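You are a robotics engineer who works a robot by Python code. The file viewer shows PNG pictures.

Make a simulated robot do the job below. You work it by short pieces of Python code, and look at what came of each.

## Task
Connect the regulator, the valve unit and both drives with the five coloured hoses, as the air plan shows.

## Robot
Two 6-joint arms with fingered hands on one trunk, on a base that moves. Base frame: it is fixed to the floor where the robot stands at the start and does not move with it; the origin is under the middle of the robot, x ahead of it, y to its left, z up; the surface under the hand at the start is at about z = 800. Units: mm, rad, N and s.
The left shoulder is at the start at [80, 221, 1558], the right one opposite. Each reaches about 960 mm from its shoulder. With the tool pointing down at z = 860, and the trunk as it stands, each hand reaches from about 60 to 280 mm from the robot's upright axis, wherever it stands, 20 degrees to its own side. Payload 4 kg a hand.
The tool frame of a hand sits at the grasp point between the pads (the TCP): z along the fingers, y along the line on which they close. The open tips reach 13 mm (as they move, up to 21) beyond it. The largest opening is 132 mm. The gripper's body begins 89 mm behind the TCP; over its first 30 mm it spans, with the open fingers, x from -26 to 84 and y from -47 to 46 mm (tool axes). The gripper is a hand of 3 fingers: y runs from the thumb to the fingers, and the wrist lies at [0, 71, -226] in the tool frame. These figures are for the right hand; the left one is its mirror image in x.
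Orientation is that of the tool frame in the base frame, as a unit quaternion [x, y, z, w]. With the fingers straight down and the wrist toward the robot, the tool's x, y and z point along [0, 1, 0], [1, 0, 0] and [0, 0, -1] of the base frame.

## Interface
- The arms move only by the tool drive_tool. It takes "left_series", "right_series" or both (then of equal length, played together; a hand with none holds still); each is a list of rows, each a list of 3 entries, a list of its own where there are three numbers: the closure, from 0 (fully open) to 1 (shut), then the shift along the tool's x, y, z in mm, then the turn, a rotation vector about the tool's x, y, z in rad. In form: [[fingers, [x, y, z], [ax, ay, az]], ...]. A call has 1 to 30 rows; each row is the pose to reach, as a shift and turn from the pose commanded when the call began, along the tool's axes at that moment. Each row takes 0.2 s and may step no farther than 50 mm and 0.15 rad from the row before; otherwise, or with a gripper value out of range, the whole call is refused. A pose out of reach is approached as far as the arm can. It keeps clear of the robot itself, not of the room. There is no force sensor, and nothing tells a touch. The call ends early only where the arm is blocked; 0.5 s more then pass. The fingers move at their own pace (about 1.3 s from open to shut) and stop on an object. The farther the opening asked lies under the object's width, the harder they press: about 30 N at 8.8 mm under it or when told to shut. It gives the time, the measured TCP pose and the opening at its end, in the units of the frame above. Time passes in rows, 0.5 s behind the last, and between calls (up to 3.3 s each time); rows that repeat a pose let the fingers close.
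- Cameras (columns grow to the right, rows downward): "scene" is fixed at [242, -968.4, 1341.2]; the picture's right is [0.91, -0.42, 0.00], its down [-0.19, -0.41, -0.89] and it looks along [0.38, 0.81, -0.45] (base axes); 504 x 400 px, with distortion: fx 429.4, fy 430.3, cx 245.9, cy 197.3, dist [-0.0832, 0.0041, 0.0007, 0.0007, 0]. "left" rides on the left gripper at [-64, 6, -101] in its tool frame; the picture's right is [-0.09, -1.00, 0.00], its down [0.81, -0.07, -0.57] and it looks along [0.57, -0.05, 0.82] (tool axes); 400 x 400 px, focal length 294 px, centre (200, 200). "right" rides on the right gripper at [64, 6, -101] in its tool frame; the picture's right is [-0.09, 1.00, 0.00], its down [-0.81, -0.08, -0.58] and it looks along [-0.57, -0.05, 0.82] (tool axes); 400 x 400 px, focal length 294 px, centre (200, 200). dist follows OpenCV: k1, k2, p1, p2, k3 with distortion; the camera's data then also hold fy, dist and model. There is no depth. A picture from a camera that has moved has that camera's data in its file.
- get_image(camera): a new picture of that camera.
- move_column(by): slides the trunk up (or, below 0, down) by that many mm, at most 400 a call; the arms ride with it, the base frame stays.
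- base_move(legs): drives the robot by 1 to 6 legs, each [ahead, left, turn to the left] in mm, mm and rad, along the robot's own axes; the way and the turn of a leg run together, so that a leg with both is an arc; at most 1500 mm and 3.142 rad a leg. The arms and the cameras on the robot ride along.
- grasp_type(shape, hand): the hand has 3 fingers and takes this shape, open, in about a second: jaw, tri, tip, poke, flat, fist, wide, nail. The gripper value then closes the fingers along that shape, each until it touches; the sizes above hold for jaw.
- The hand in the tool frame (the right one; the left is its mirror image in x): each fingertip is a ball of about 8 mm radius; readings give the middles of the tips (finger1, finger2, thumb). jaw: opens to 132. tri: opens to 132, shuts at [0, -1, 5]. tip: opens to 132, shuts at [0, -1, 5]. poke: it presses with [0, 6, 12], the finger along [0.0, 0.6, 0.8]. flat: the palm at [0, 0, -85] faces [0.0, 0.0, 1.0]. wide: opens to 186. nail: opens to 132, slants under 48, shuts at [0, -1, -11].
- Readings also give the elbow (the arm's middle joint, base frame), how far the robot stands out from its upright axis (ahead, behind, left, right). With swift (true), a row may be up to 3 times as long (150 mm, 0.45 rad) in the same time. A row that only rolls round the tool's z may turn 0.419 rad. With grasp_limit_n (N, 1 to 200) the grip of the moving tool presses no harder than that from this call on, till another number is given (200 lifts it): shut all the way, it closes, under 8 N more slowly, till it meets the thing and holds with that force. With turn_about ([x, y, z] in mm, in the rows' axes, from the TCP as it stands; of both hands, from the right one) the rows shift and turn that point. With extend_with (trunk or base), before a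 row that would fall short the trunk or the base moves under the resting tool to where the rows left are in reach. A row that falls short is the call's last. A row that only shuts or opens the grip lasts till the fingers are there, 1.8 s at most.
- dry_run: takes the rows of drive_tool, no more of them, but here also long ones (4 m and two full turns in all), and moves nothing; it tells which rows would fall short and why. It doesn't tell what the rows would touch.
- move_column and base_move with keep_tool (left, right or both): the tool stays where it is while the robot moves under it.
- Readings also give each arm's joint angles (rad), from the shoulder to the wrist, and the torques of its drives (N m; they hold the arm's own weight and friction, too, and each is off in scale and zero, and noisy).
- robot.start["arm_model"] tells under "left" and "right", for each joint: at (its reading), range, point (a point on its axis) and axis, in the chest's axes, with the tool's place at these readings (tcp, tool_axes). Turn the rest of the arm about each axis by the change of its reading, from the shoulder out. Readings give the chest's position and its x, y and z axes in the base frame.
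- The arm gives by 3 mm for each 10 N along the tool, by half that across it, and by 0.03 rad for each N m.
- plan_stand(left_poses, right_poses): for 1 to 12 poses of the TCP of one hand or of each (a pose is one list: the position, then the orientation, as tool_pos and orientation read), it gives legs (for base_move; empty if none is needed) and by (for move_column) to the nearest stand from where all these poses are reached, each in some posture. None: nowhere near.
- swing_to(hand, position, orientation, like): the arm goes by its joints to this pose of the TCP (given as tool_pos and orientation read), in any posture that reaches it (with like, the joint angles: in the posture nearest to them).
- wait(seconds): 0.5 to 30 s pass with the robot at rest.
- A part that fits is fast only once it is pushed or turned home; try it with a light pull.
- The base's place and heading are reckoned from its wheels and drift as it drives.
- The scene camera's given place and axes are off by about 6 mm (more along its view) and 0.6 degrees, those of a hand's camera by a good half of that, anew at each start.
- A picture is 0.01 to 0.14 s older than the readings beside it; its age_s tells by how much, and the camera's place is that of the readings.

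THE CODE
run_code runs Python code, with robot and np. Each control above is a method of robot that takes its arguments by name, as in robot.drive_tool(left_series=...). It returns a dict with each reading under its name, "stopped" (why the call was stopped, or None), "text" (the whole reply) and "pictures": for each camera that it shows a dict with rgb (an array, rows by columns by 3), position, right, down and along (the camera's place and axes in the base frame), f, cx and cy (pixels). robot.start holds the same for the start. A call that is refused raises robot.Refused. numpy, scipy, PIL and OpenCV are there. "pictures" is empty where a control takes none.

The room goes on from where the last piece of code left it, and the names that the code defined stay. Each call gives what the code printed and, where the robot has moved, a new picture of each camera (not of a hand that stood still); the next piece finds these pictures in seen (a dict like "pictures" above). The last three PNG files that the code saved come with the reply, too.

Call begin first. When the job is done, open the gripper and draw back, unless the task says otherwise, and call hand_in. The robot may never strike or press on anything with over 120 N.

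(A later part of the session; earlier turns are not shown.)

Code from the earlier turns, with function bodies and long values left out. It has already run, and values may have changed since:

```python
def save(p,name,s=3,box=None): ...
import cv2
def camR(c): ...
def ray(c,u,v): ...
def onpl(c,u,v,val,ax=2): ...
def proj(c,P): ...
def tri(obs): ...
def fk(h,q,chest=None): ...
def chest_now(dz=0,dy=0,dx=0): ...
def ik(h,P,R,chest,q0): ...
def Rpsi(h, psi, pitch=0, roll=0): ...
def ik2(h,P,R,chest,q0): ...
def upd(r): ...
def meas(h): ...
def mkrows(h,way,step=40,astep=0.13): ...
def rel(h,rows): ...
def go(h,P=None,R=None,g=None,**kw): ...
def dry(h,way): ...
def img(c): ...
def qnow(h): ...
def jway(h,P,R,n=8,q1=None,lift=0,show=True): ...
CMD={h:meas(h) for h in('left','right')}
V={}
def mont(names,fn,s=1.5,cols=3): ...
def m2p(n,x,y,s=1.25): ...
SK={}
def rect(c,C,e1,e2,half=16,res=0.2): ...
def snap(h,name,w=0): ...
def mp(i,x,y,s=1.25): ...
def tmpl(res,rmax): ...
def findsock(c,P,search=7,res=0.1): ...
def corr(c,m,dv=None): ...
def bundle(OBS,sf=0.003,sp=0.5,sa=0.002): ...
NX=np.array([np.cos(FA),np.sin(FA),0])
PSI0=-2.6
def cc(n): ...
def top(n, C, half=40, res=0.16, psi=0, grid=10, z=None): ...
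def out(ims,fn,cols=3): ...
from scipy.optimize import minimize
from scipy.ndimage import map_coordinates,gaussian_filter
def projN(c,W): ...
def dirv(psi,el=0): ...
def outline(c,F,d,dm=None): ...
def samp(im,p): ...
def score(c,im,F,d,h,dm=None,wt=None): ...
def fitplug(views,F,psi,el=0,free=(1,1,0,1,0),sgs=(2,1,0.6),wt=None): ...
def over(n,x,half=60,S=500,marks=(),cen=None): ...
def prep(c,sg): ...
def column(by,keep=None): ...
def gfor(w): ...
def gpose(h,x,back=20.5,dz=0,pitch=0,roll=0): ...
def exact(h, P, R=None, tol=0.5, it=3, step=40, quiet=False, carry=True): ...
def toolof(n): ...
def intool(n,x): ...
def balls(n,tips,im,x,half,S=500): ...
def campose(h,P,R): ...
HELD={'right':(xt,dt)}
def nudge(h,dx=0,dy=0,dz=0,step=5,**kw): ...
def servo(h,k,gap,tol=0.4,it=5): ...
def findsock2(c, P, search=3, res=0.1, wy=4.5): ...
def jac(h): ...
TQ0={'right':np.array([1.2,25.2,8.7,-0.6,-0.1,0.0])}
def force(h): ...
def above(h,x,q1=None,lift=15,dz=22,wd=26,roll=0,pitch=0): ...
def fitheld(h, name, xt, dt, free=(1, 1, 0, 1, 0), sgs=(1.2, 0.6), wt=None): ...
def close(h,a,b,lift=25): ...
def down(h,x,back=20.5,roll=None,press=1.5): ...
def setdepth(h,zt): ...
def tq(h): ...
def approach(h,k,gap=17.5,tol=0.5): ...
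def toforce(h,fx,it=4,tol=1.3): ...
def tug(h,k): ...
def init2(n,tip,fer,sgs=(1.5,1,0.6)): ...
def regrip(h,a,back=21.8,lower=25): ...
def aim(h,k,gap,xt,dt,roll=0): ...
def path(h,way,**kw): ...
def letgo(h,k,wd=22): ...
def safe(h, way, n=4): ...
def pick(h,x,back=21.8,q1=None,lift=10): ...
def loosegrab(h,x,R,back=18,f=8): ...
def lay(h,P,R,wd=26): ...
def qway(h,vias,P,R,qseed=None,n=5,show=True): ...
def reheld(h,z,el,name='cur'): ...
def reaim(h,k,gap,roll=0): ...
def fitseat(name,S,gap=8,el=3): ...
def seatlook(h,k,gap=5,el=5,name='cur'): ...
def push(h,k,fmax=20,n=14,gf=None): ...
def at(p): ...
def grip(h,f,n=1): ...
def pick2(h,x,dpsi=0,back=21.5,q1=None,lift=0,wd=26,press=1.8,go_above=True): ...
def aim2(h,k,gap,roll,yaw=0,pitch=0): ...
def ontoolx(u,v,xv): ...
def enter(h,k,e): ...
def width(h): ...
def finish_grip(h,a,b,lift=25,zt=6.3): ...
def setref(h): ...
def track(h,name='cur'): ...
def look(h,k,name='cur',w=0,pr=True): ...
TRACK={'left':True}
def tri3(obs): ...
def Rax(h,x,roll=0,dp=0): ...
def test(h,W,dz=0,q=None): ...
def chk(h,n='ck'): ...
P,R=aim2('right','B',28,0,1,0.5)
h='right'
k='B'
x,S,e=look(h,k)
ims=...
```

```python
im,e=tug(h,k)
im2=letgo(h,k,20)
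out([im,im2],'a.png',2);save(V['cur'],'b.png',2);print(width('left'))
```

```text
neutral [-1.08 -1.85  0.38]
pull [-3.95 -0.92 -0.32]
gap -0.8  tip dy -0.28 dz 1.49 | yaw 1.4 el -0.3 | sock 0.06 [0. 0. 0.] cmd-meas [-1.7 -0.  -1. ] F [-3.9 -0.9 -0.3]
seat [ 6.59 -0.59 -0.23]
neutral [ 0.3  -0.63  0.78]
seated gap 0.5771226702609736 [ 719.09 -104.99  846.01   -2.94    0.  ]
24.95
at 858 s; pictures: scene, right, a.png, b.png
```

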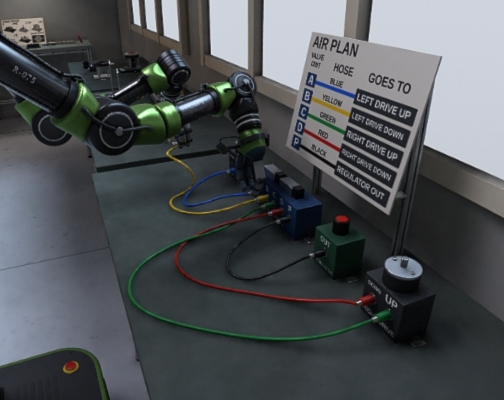

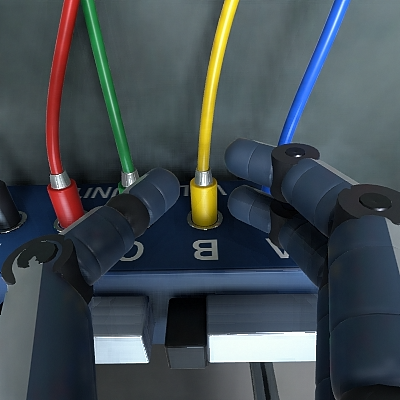

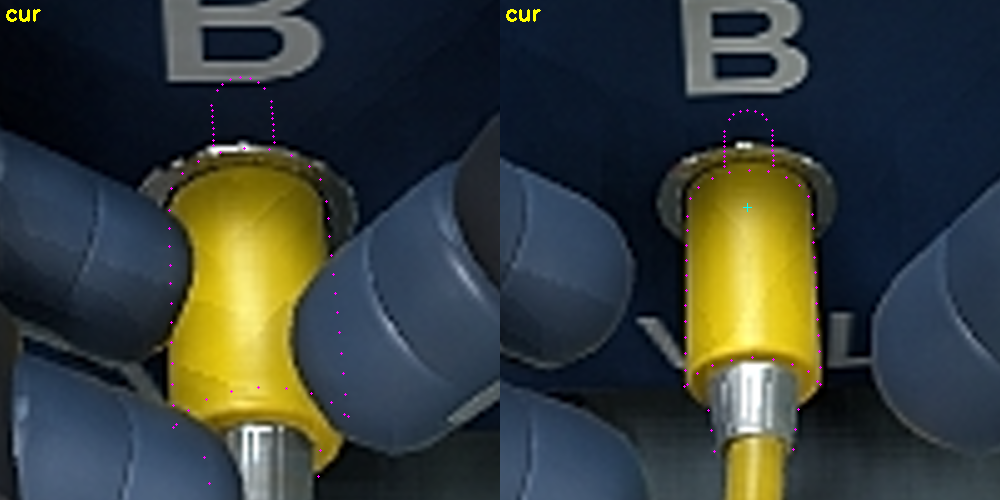

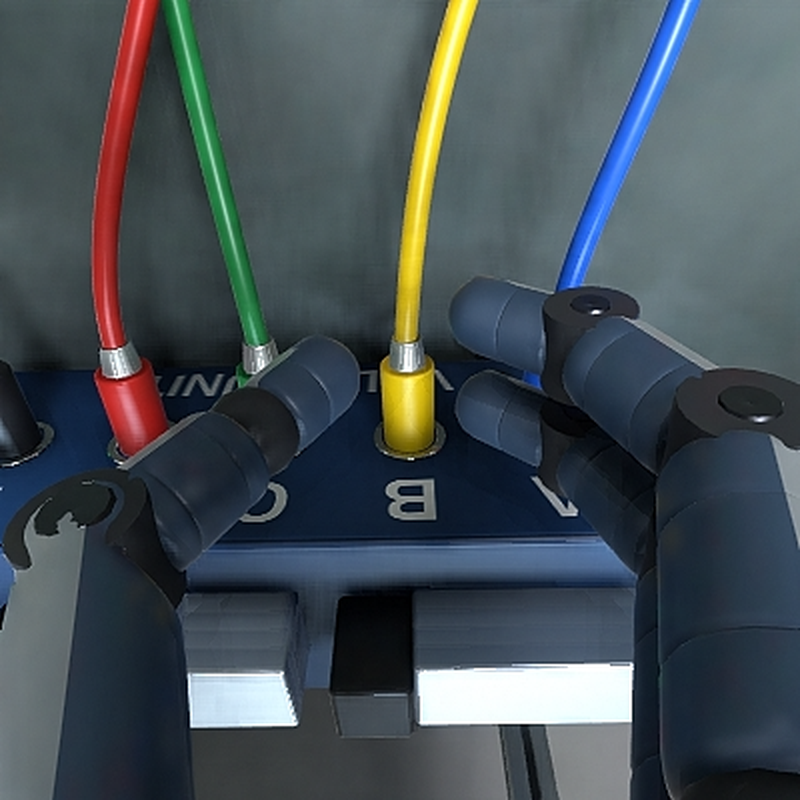

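```python
P=CMD['right'][0]
path('right',[(P+[-25,0,35],None)],step=15)
w=jway('right',np.array([520,-300,960.]),Rpsi('right',0,20,0),lift=20)
if safe('right',w):path('right',w)
snap('left','hl',0.5);save(V['hl'],'b.png',8,(160,130,250,260))
```

```text
right at [ 650.3 -102.4  916.1] err [-1.68  1.07 -0.35] deg [0.02 0.04 0.46] open 19.3 q [-0.32  0.64  0.    1.22 -0.74 -1.98 -1.53]
q target [ 0.03  0.09  0.    2.15 -0.71 -1.8  -1.8 ] e 0.0
[[ 645.57  636.08  623.57  608.14  589.9   569.01  545.64  520.  ]
 [-130.81 -157.94 -184.55 -210.36 -235.06 -258.4  -280.12 -300.  ]
 [ 922.62  929.55  936.29  942.21  947.1   951.2   955.17  960.  ]]
right at [ 522.3 -300.6  957.3] err [ 2.3 -0.6 -2.7] deg [ 0.17 -0.04  0.38] open 19.3 q [ 0.03  0.09  0.    2.16 -0.7  -1.8  -1.8 ]
at 862 s; pictures: scene, right, b.png
```

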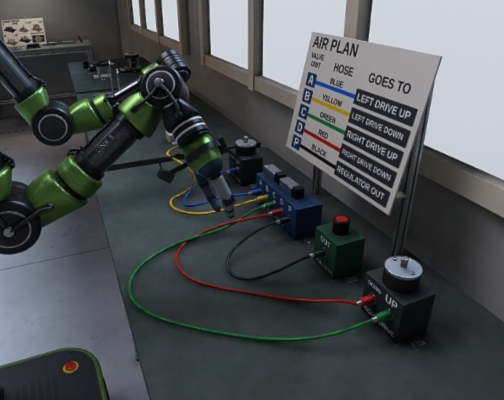

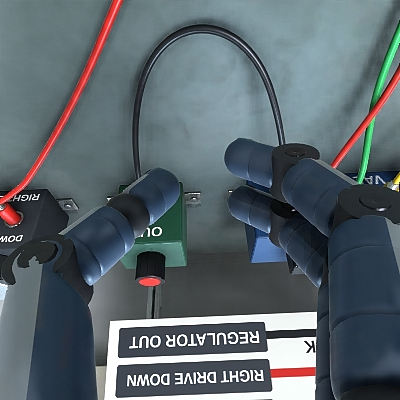

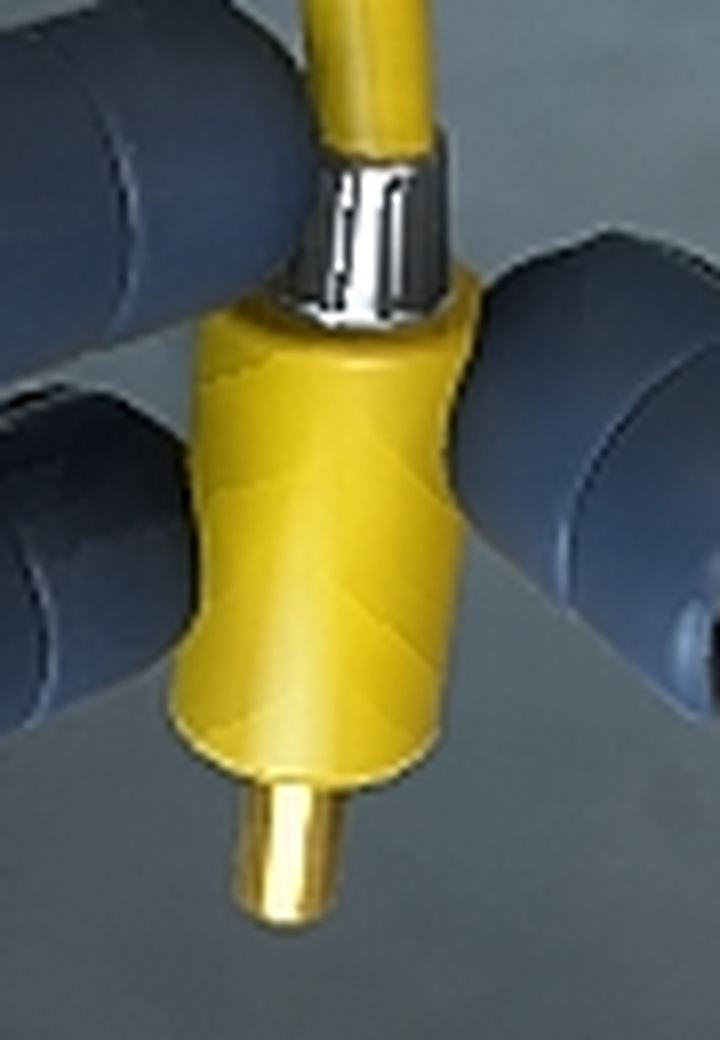

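```python
def fitmask(h,name,x0,keepb):
    c=cc(name);p,R=toolof(name)
    def mk(z):
        a,e=np.radians(z[3:]);return z[:3],np.array([np.cos(a)*np.cos(e),np.sin(a)*np.cos(e),np.sin(e)])
    x=np.array(x0,float);sc=np.array([1,1,1,3,3.])
    for sg in (1.0,0.6,0.6):
        im=prep(c,sg)
        def f(y):
            a,b=mk(x+y*sc);pp,n,t=outline(c,p+R@a,R@b);hh=max(sg,0.8)
            g=np.linalg.norm(samp(im,pp+n*hh)-samp(im,pp-n*hh),axis=1);w=np.ones(len(t));w[:24]=keepb;w[t=='e']=0;w[t=='r']=0.3
            return -np.sum(w*np.sqrt(g+2))
        s=minimize(f,np.zeros(5),method='Nelder-Mead',options=dict(initial_simplex=np.vstack([np.zeros(5),np.eye(5)*sg]),xatol=0.01,fatol=0.003));x+=s.x*sc
    return x,s.fun
c=cc('hl');p,R_=toolof('hl');a,b=HELD['left'];pp,n,t=outline(c,p+R_@a,R_@b);print(pp[:24].round(0).tolist())
kb=np.ones(24)
for i,q in enumerate(pp[:24]):
    if q[0]<200 and (186<q[1]<213 or q[1]<171): kb[i]=0
    if q[0]>200 and q[1]<197: kb[i]=0
print(kb)
for n_ in ('l3','h0','held','hl'):
    for z0 in (2,4,6): print(n_,*fitmask('left',n_,[20.5+(z0-2.6)*.83,0.3 if n_!='l3' else -0.4,z0,-0.3,-2],kb))
ims=[cv2.resize(V[n_]['rgb'][135:255,170:235],None,fx=6,fy=6,interpolation=cv2.INTER_CUBIC) for n_ in ('l3','h0','hl')]
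from PIL import Image
Image.fromarray(np.hstack(ims)).save('a.png')
```

```text
[[185.0, 167.0], [223.0, 171.0], [184.0, 171.0], [222.0, 176.0], [184.0, 176.0], [221.0, 180.0], [184.0, 181.0], [220.0, 185.0], [183.0, 185.0], [220.0, 189.0], [183.0, 190.0], [219.0, 194.0], [183.0, 194.0], [218.0, 198.0], [182.0, 199.0], [218.0, 202.0], [182.0, 203.0], [217.0, 207.0], [182.0, 207.0], [216.0, 211.0], [182.0, 211.0], [216.0, 215.0], [181.0, 215.0], [215.0, 219.0]]
[0. 0. 1. 0. 1. 0. 1. 0. 1. 0. 0. 0. 0. 1. 0. 1. 0. 1. 0. 1. 0. 1. 1. 1.]
l3 [21.74 -0.36  2.35  0.37 -2.43] -210.91124016046524
l3 [21.33 -0.34  1.91  0.37 -2.35] -211.0289789199829
l3 [21.36 -0.35  1.94  0.36 -2.33] -211.02268006801606
h0 [21.03  0.35  3.19 -0.28 -2.48] -208.7242641925812
h0 [21.03  0.35  3.19 -0.28 -2.48] -208.72518844604494
h0 [21.03  0.35  3.19 -0.28 -2.47] -208.7253097295761
held [15.45  0.44  8.76  4.79  7.84] -176.10371032953265
held [13.86  0.32  7.9   4.27 -2.03] -183.28208404779434
held [17.76  0.63  8.96  5.09 17.39] -175.43581359386445
hl [23.31  0.4   5.83 -0.58 -3.71] -231.9357201576233
hl [23.32  0.4   5.85 -0.57 -3.72] -231.93351578712463
hl [23.31  0.4   5.83 -0.57 -3.71] -231.93562841415405
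at 862 s; pictures: a.png
```

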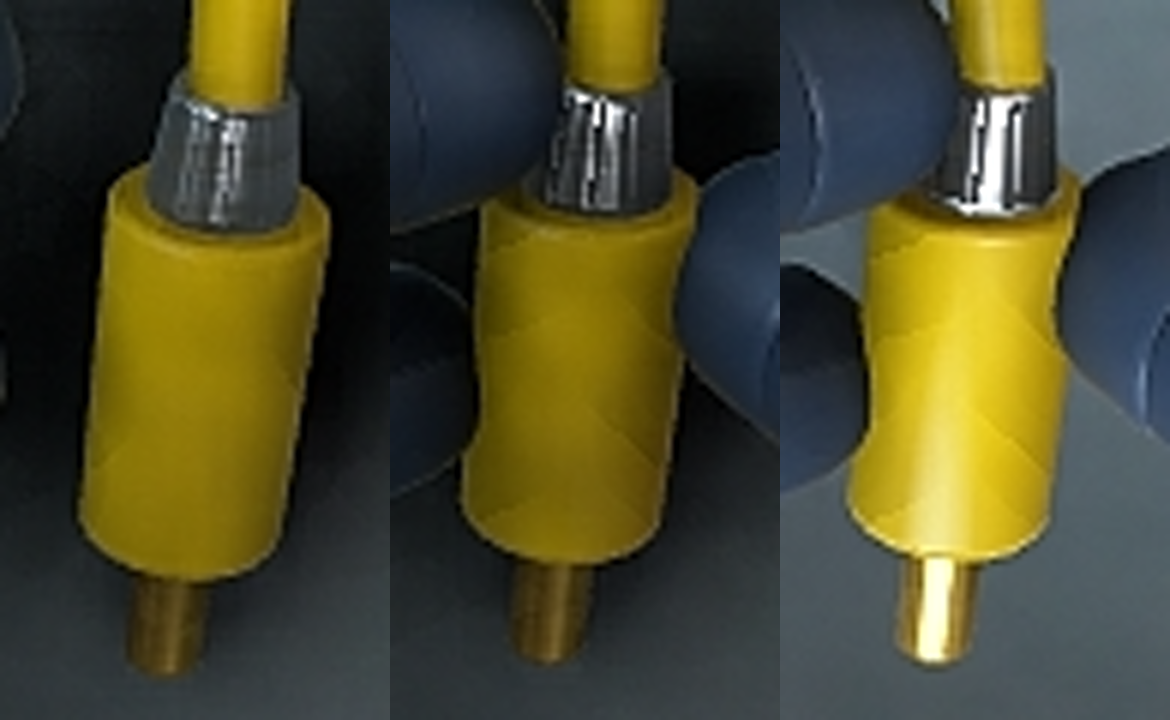

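```python
h='left';k='LD'
e_=np.radians(-2.5);HELD[h]=(np.array([21.15,0.4,3.3]),np.array([np.cos(e_),-0.008,np.sin(e_)]));setref(h)
print(track(h,'hl'),HELD[h]);TRACK[h]=True
P,R=aim2(h,k,28,-6,-1,0.5);print(P,ik2(h,P,R,chest_now(),qnow(h)))
P2,R2=aim2(h,k,-8,-6,-1,0.5);print(ik2(h,P2,R2,chest_now(),qnow(h)))
w=jway(h,P-NX*30+[0,0,8],R,n=5)
if safe(h,w):
    path(h,w,step=20);path(h,[(P,R)],step=12)
    TQ0[h]=tq(h)
    x,S,e=approach(h,k)
    out([over('cur',x,50,500,marks=[S])],'a.png',1);save(V['cur'],'b.png',2)
```

```text
[ 0.14 -0.58 -2.28] (array([21.15,  0.51,  3.36]), array([ 1.  , -0.01, -0.04]))
[681.67 141.63 849.5 ] (array([-0.21,  0.72,  0.  ,  0.89, -0.59, -1.71, -1.51]), np.float64(8.362739847409188e-13))
(array([-0.2 ,  0.92,  0.  ,  0.53, -0.58, -1.56, -1.42]), np.float64(2.7030892808417257e-13))
q target [-0.21  0.61  0.    1.11 -0.6  -1.8  -1.56] e 0.0
[[619.4  630.68 639.86 646.88 651.7 ]
 [213.41 196.44 178.95 161.08 142.99]
 [894.81 884.55 874.88 865.84 857.5 ]]
left at [651.2 141.6 856.2] err [-0.5  -1.39 -1.3 ] deg [0.45 0.35 0.05] open 8.1 q [-0.22  0.6   0.    1.14 -0.61 -1.81 -1.57]
left at [682.9 141.2 847.7] err [ 1.23 -0.43 -1.8 ] deg [ 0.32  0.12 -0.05] open 8.1 q [-0.21  0.7   0.    0.93 -0.6  -1.73 -1.52]
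  [y 0.3 yaw -1.0 el -1.6 w 24.9] gap 27.5  tip dy 0.20 dz -2.54 | yaw -0.6 el -0.4 | sock 0.81 [0.  0.8 0.6] cmd-meas [-0.5 -0.9  1.4] F [0. 0. 0.]
  [y 0.2 yaw -0.9 el -1.6 w 24.9] gap 21.4  tip dy 0.06 dz -0.12 | yaw -0.6 el -0.3 | sock 0.81 [0.  0.7 1.2] cmd-meas [-0.6 -0.7  0.5] F [-0.3  0.3 -0. ]
  [y 0.1 yaw -0.2 el -1.7 w 24.9] gap 19.0  tip dy -0.25 dz 0.63 | yaw -1.3 el -0.3 | sock 0.77 [ 0.   0.5 -0.2] cmd-meas [ 0.1 -0.5  1.2] F [ 0.3  0.5 -0.6]
  [y 0.2 yaw -0.6 el -1.7 w 24.9] gap 17.8  tip dy -0.39 dz 1.05 | yaw -0.9 el -0.2 | sock 0.78 [-0.  -0.7 -0.2] cmd-meas [0.2 1.1 0.5] F [ 0.3  0.1 -0.9]
  [y 0.2 yaw -0.4 el -2.2 w 24.9] gap 17.0  tip dy -0.49 dz -0.07 | yaw -1.1 el 0.3 | sock 0.79 [-0.  -0.4  0.2] cmd-meas [-0.4  1.1  0.9] F [ 0.4  0.6 -0.7]
at 869 s; pictures: scene, left, a.png, b.png
```

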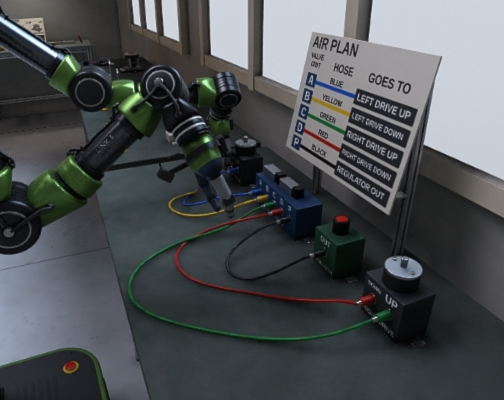

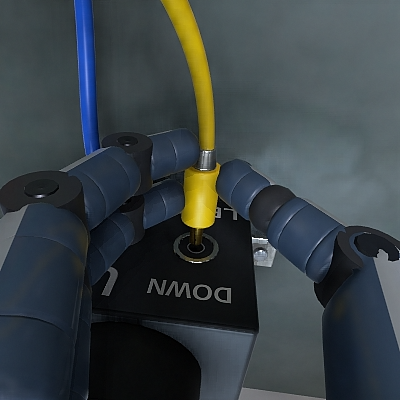

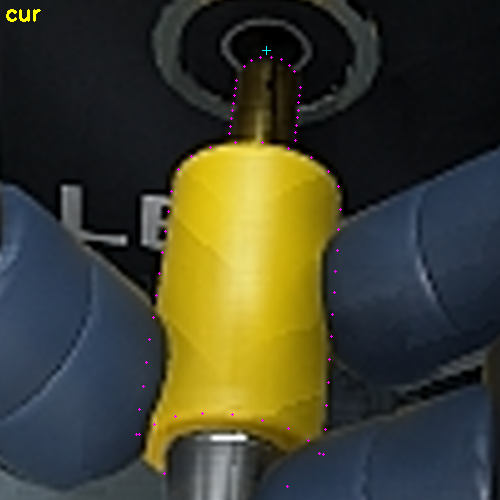

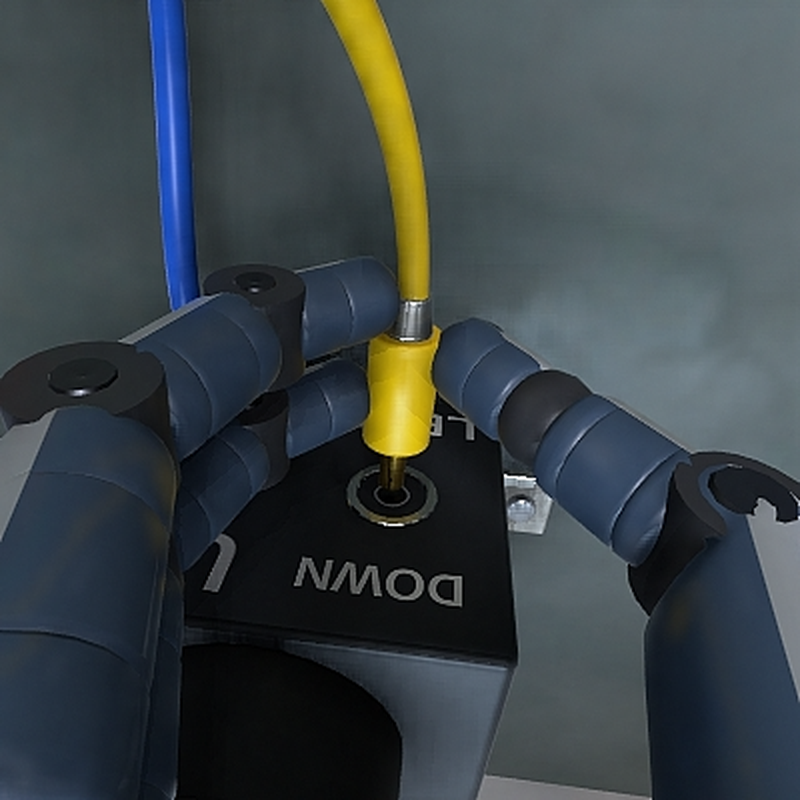

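```python
nudge(h,0,0.3,0);x,S,e=look(h,k)
ims,e=enter(h,k,e);out(ims,'a.png',2)
```

```text
[y 0.1 yaw -0.5 el -2.1 w 24.9] gap 15.6  tip dy 0.22 dz 0.29 | yaw -1.1 el 0.2 | sock 0.77 [0.  0.2 1.1] cmd-meas [-1.8  0.2 -0.5] F [-0.6  0.2  0.3]
gap 15.6  tip dy 0.58 dz 0.23 | yaw -1.0 el 0.2 | sock 0.76 [0.  0.  1.1] cmd-meas [-1.   0.  -0.4] F [-0.5 -0.2  1. ]
gap 14.4  tip dy 0.25 dz -0.15 | yaw -1.0 el 0.2 | sock 0.76 [ 0.   0.8 -0.4] cmd-meas [-0.8 -0.8  1.4] F [-0.3 -0.5  0.7]
gap 12.8  tip dy -0.40 dz -0.82 | yaw -1.0 el 0.3 | sock 0.71 [0.  0.2 1.5] cmd-meas [-0.3  0.4  0.2] F [ 0.  -0.6  1.1]
gap 10.4  tip dy -0.03 dz -1.02 | yaw -1.1 el 0.2 | sock 0.67 [0.  0.  0.7] cmd-meas [-0.7  0.2  1.1] F [ 1.8 -0.7 -0.1]
at 871 s; pictures: scene, left, a.png
```

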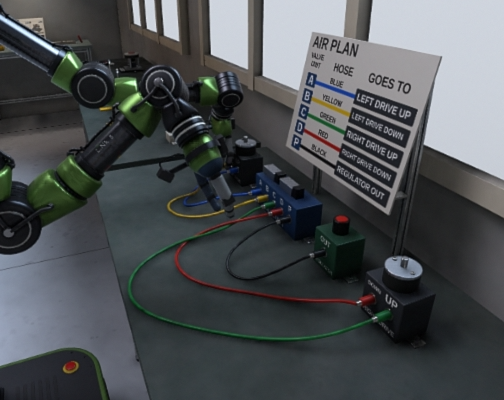

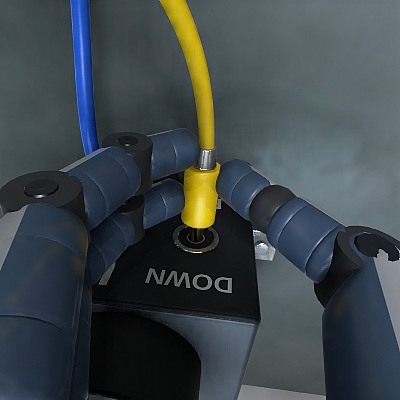

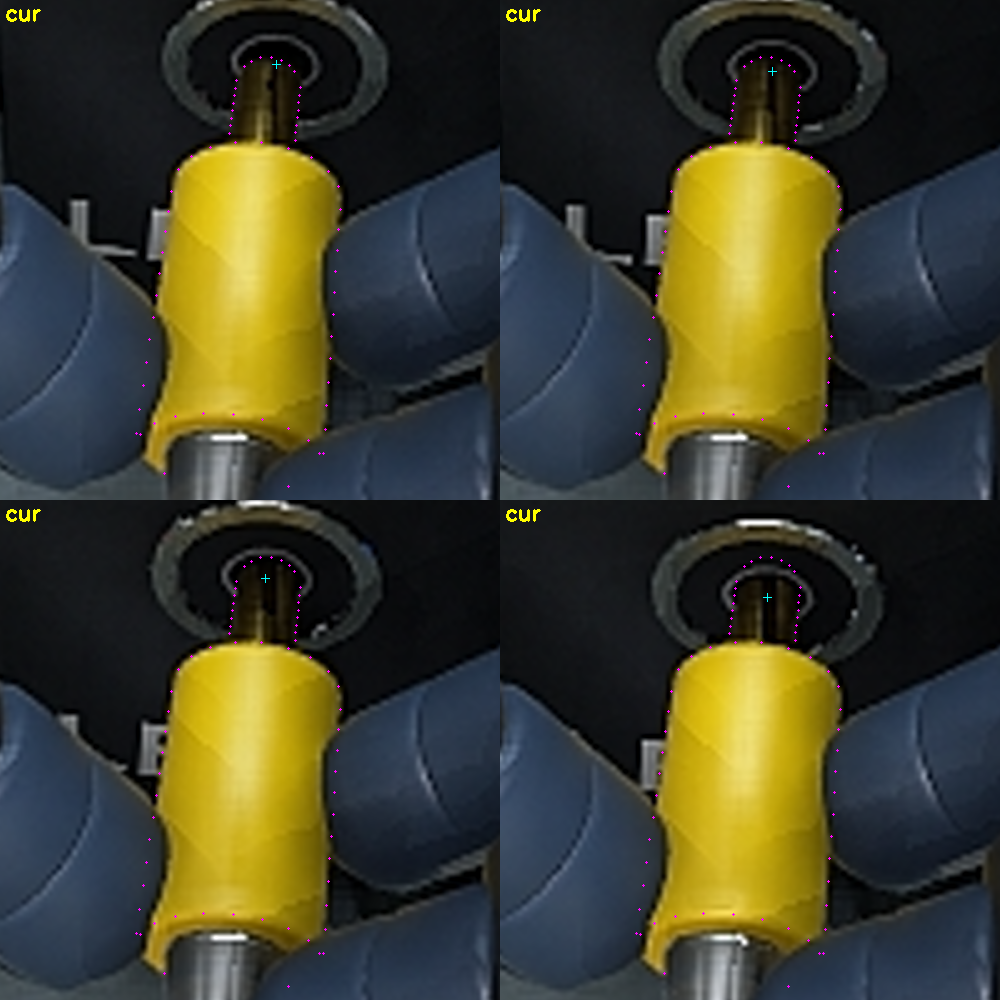

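```python
nudge(h,3,0,0.4);x,S,e=look(h,k)
if e[0]<10:
    ims=push(h,k,gf=17);out(ims[-6:],'a.png',3)
```

```text
gap 8.6  tip dy -0.19 dz -0.85 | yaw -1.0 el 0.0 | sock 0.65 [-0.  -0.3  1. ] cmd-meas [0.5 0.7 1. ] F [ 4.7 -0.8  0.6]
gap 7.0  tip dy -0.55 dz -0.75 | yaw -1.0 el 0.1 | sock 0.58 [0. 0. 0.] cmd-meas [1.  0.8 2.2] F [ 3.6 -0.2  0.2]
gap 5.4  tip dy 0.30 dz -0.23 | yaw -1.1 el -0.1 | sock 0.52 [0. 0. 0.] cmd-meas [ 1.3 -0.1  2. ] F [ 6.5 -0.3  0.7]
gap 5.3  tip dy -0.41 dz 0.65 | yaw -1.1 el -0.1 | sock 0.48 [0. 0. 0.] cmd-meas [3.2 0.6 1.4] F [ 9.1 -0.5  0.3]
gap 3.5  tip dy 0.14 dz 0.06 | yaw -1.1 el -0.2 | sock 0.48 [0. 0. 0.] cmd-meas [3.3 0.1 2.3] F [11.3 -0.5  0.9]
gap 3.6  tip dy -0.49 dz 0.62 | yaw -1.0 el -0.4 | sock 0.42 [0. 0. 0.] cmd-meas [5.5 0.7 1.9] F [13.2 -0.9  0.5]
gap 0.1  tip dy 0.06 dz 2.01 | yaw -1.1 el -0.3 | sock 0.03 [0. 0. 0.] cmd-meas [3.9 0.3 0.8] F [11.2 -0.3  1.4]
gap -0.1  tip dy -0.49 dz 1.03 | yaw -1.2 el -0.3 | sock 0.02 [0. 0. 0.] cmd-meas [5.7 0.7 1.9] F [14.   0.4  0.4]
at 877 s; pictures: scene, left, a.png
```

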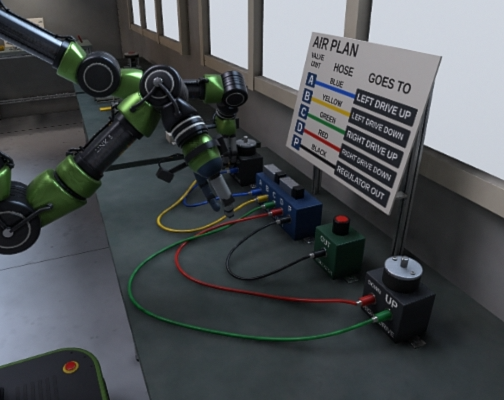

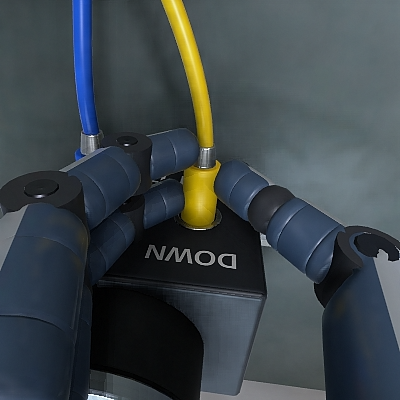

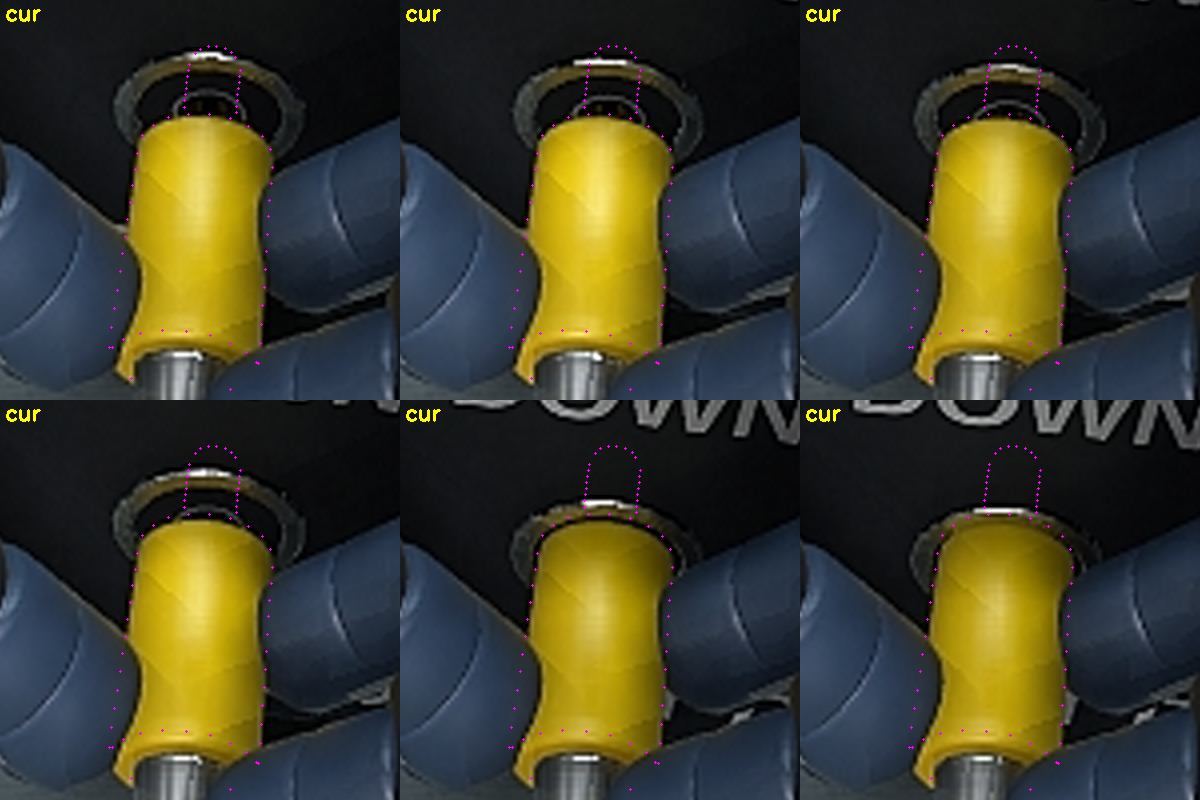

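```python
im,e=tug(h,k)
im2=letgo(h,k,21)
out([im,im2],'a.png',2);save(V['cur'],'b.png',2)
```

```text
neutral [ 0.63  1.19 -0.44]
pull [-3.13 -0.29 -0.27]
gap -0.3  tip dy 0.60 dz 0.63 | yaw -1.0 el 0.4 | sock 0.04 [0. 0. 0.] cmd-meas [-2.6 -0.6  0.2] F [-3.1 -0.3 -0.3]
seat [ 8.29 -0.22 -1.29]
neutral [ 1.    0.02 -1.79]
seated gap 0.3903913288321685 [730.18 138.13 845.7   -3.27   0.  ]
at 884 s; pictures: scene, left, a.png, b.png
```

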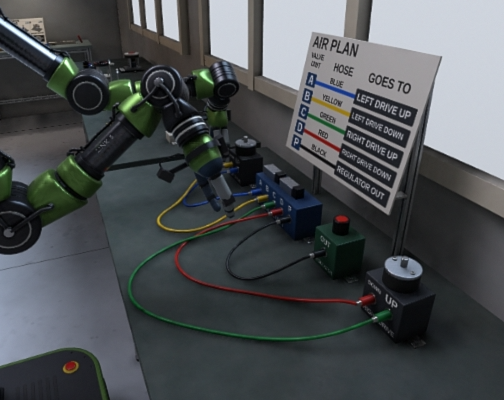

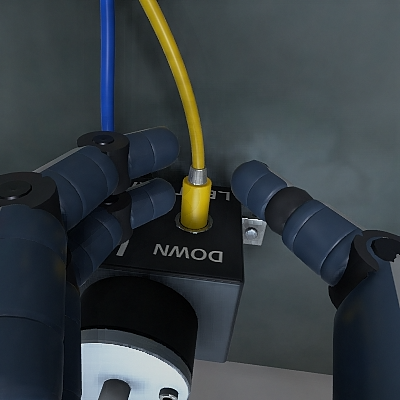

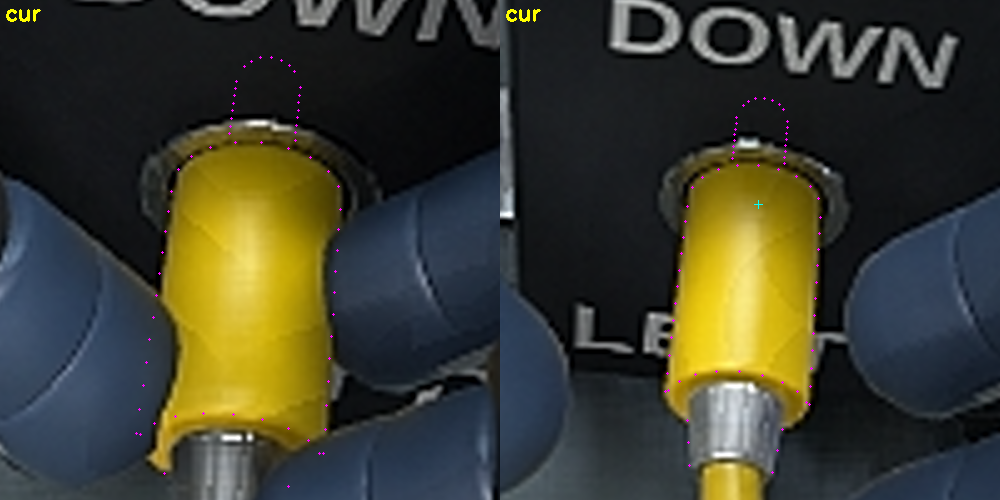

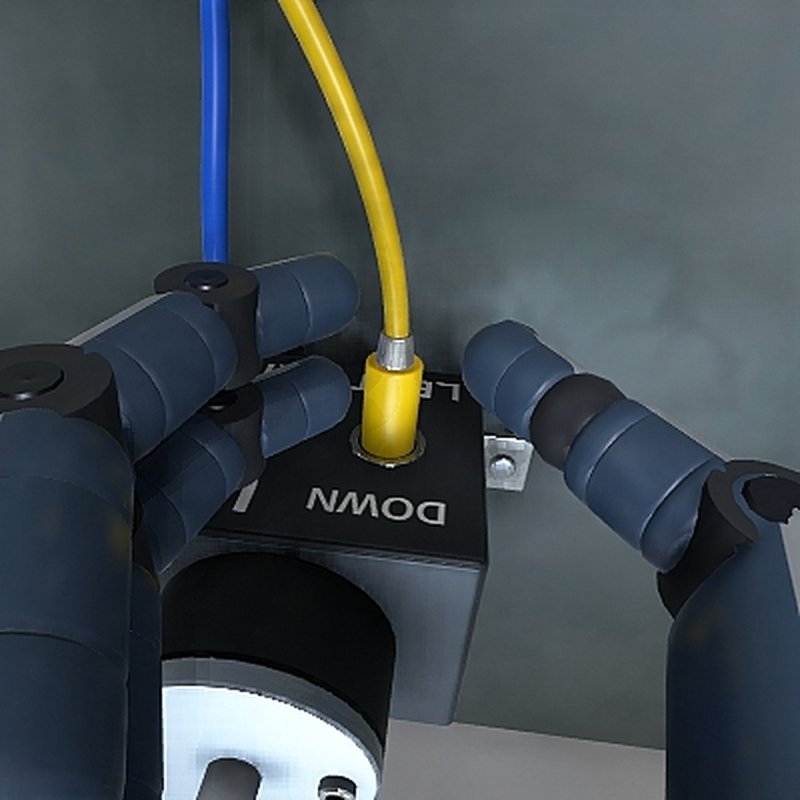

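```python
h='left'
P=CMD[h][0];path(h,[(P+[-10,0,35],None)],step=15)
go(h,g=gfor(70),quiet=True)
def viewat(h,ks,name,z=897,back=45,pit=3):
    S=np.mean([SK[k] for k in ks],0);Pv=S-NX*back;Pv[2]=z
    w=jway(h,Pv,Rpsi(h,PSI0,pit,0),n=5,lift=8,show=False)
    if not safe(h,w): print('unsafe',ks);return
    path(h,w,step=25,quiet=True);snap(h,name,0.5)
    for k in ks:
        x=fitplug([name],SK[k],PSI0,free=(1,1,0,1,0),sgs=(1.2,0.6));FIN[k]=(name,x);print(k,'gap %.1f'%((SK[k]-x[:3])@NX),x)
FIN={}
viewat(h,['LU','LD'],'f1');save(V['f1'],'b.png',2.5)
def crop(k,half=36,S=400):
    n,x=FIN[k];c=cc(n);m=projN(c,np.array([x[:3]-8*NX]))[0];s=S/(2*half)
    im=cv2.warpAffine(c['rgb'],np.array([[-s,0,S/2+s*m[0]],[0,-s,S/2+s*m[1]]]),(S,S),flags=cv2.INTER_CUBIC)
    im=(255*(im/255.)**0.7).astype('uint8');cv2.putText(im,k,(5,25),0,0.9,(255,255,0),2);return im
out([crop(k) for k in FIN],'a.png',2)
```

```text
left at [679.5 143.9 914. ] err [ 1.38 -0.69  0.41] deg [0.32 0.01 0.07] open 21.3 q [-0.21  0.7   0.    1.12 -0.62 -1.87 -1.62]
LU gap -0.2 [728.63  93.04 845.79  -2.47   0.  ]
LD gap 0.2 [730.35 137.28 845.7   -2.49   0.  ]
at 888 s; pictures: scene, left, b.png, a.png
```

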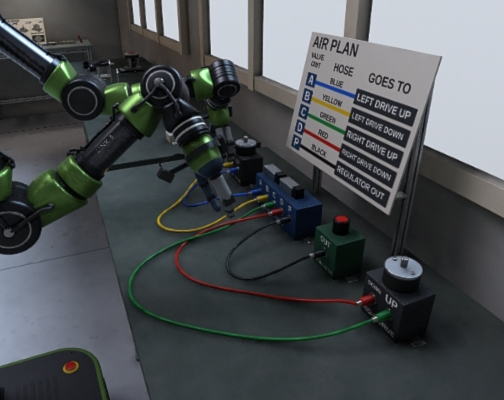

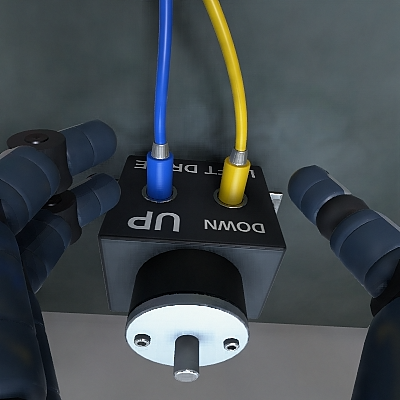

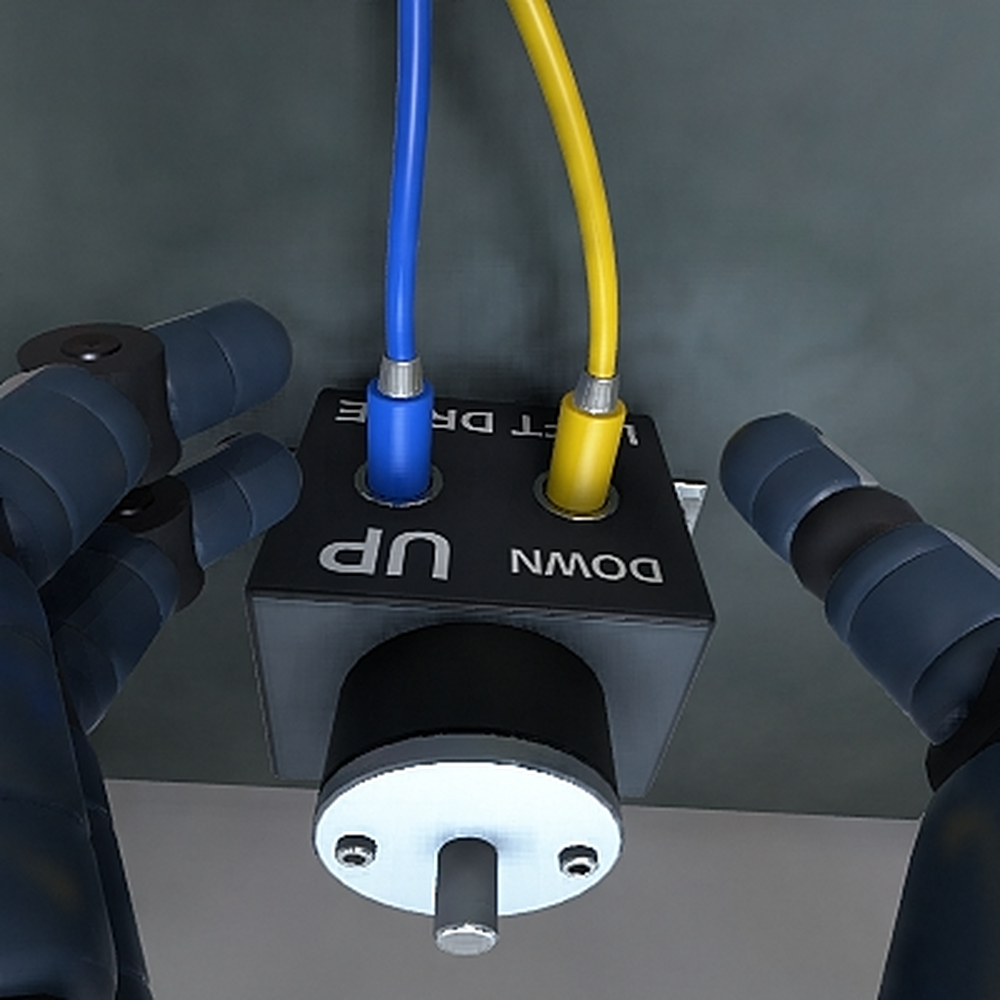

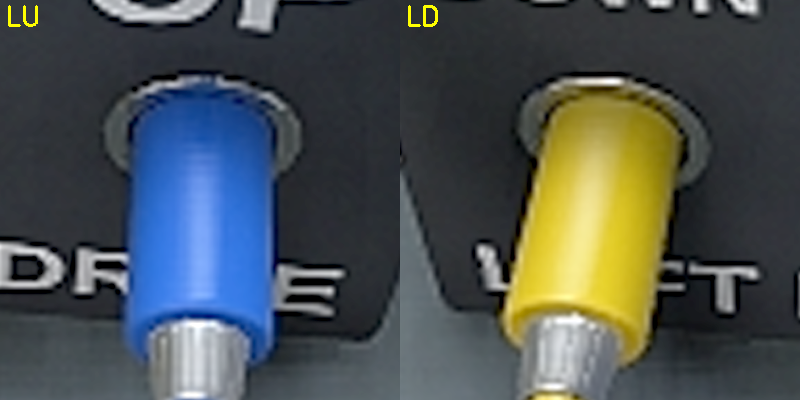

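```python
w=jway('left',np.array([480,290,990.]),Rpsi('left',-10,28,0),lift=15,show=False)
if safe('left',w):path('left',w)
go('left',g=0,quiet=True)
go('right',g=gfor(75),quiet=True)
viewat('right',['A','B'],'f2',pit=6,back=55);viewat('right',['C','D','P'],'f3',pit=6,back=55);viewat('right',['O'],'f4',pit=6,back=55);viewat('right',['RD','RU'],'f5',pit=6,back=55)
out([crop(k,S=360) for k in ('A','B','C','D','P','O','RD','RU')],'a.png',4)
out([cv2.resize(V[n]['rgb'][::-1,::-1].copy(),(600,600),interpolation=cv2.INTER_CUBIC) for n in ('f2','f3','f4','f5')],'b.png',2)
```

```text
left at [481.6 287.7 989.8] err [ 1.6 -2.3 -0.2] deg [ 0.44 -0.03  0.18] open 69.4 q [ 0.05 -0.08  0.    2.41 -0.59 -1.68 -1.88]
A gap 3.2 [718.26 -64.88 846.07  -0.46   0.  ]
B gap 2.7 [ 716.95 -105.79  846.01   -3.26    0.  ]
C gap 2.2 [ 715.63 -145.11  846.06   -1.77    0.  ]
D gap 2.3 [ 713.74 -184.07  846.1    -2.11    0.  ]
P gap 0.2 [ 713.9  -224.52  846.17   -2.71    0.  ]
O gap -0.3 [ 707.96 -373.8   845.77   -1.19    0.  ]
RD gap 1.2 [ 699.2  -532.92  845.64   -2.13    0.  ]
RU gap 2.3 [ 695.97 -577.18  845.84   -3.24    0.  ]
at 906 s; pictures: scene, right, left, a.png, b.png
```

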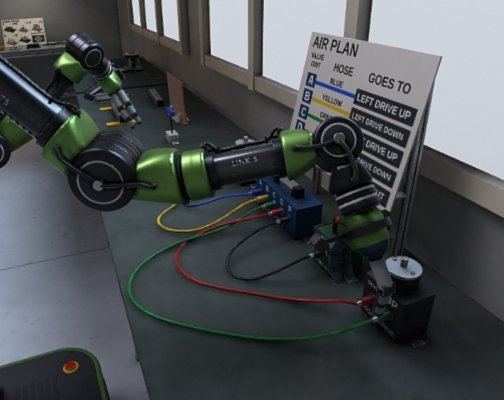

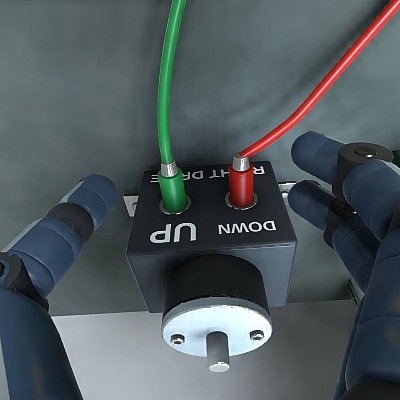

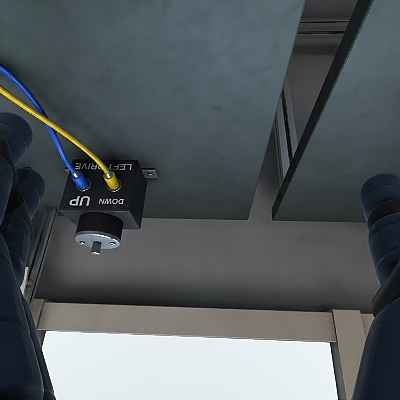

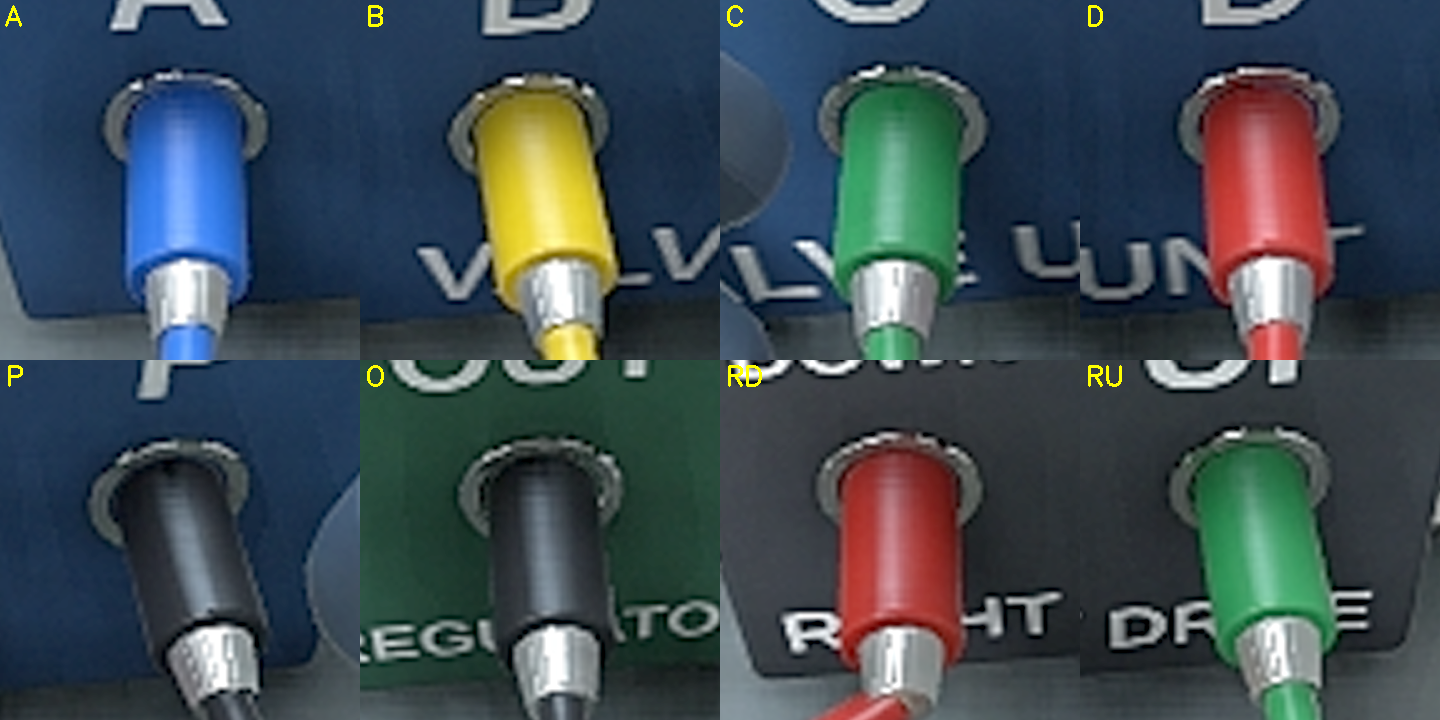

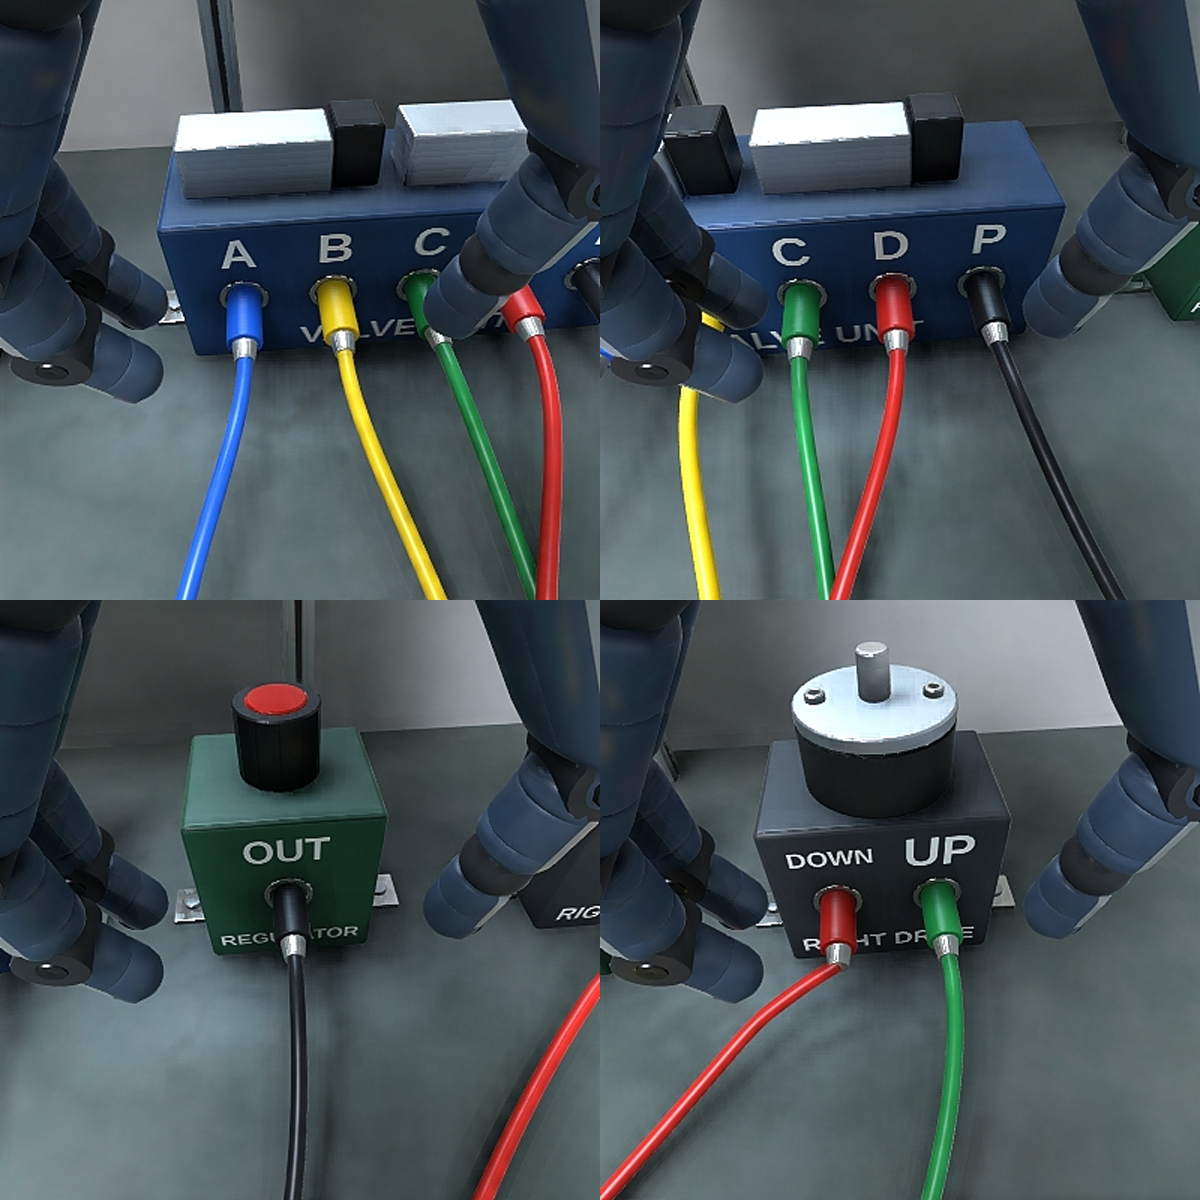

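```python
h='right'
w=jway(h,np.array([600,-470,900.]),Rpsi(h,0,5,0),n=4,show=False)
if safe(h,w):path(h,w)
snap(h,'g1',0.5)
w=jway(h,np.array([590,-560,905.]),Rpsi(h,10,5,10),n=4,show=False)
if safe(h,w):path(h,w)
snap(h,'g2',0.5)
def redpts(n):
    f=V[n]['rgb'].astype(float);return (f[...,0]>1.8*f[...,1])&(f[...,0]>1.8*f[...,2])&(f[...,0]>90)
from scipy.ndimage import distance_transform_edt as edt, map_coordinates
D={n:gaussian_filter(edt(~redpts(n))-edt(redpts(n)),0.8) for n in ('f5','g1','g2')}
RED=[]
for xx_ in (660,650,640,630,620,600,580,560):
    Y,Z=np.meshgrid(np.arange(-545,-380,0.5),np.arange(802,856,0.5));W_=np.c_[np.full(Y.size,xx_),Y.ravel(),Z.ravel()];tot=0;cnt=0
    for n in (('f5','g1','g2') if xx_>=620 else ('g1','g2')):
        p=projN(cc(n),W_);tot=tot+map_coordinates(D[n],[p[:,1],p[:,0]],order=1,cval=50)
    i=np.argmin(tot);RED.append(W_[i]);print(W_[i],tot[i].round(1))
out([cv2.resize(V[n]['rgb'][::-1,::-1].copy(),(600,600),interpolation=cv2.INTER_CUBIC) for n in ('g1','g2')],'b.png',2)
```

```text
right at [ 601.  -471.2  899.7] err [ 1.  -1.2 -0.3] deg [-0.23 -0.16  0.1 ] open 74.5 q [ 0.34  0.45  0.    1.49 -0.62 -1.58 -2.  ]
right at [ 590.5 -560.6  906. ] err [ 0.5 -0.6  1. ] deg [0.03 0.18 0.25] open 74.5 q [ 0.57  0.59  0.    1.31 -0.33 -1.48 -2.32]
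[ 660.  -526.5  852. ] -7.1
[ 650. -491.  827.] -5.7
[ 640.  -480.5  822.5] -5.9
[ 630.  -470.5  820. ] -5.7
[ 620.  -477.5  839.5] 5.5
[ 600. -436.  808.] -5.7
[ 580.  -417.   805.5] -5.5
[ 560.  -397.5  803. ] -6.2
at 910 s; pictures: scene, right, b.png
```

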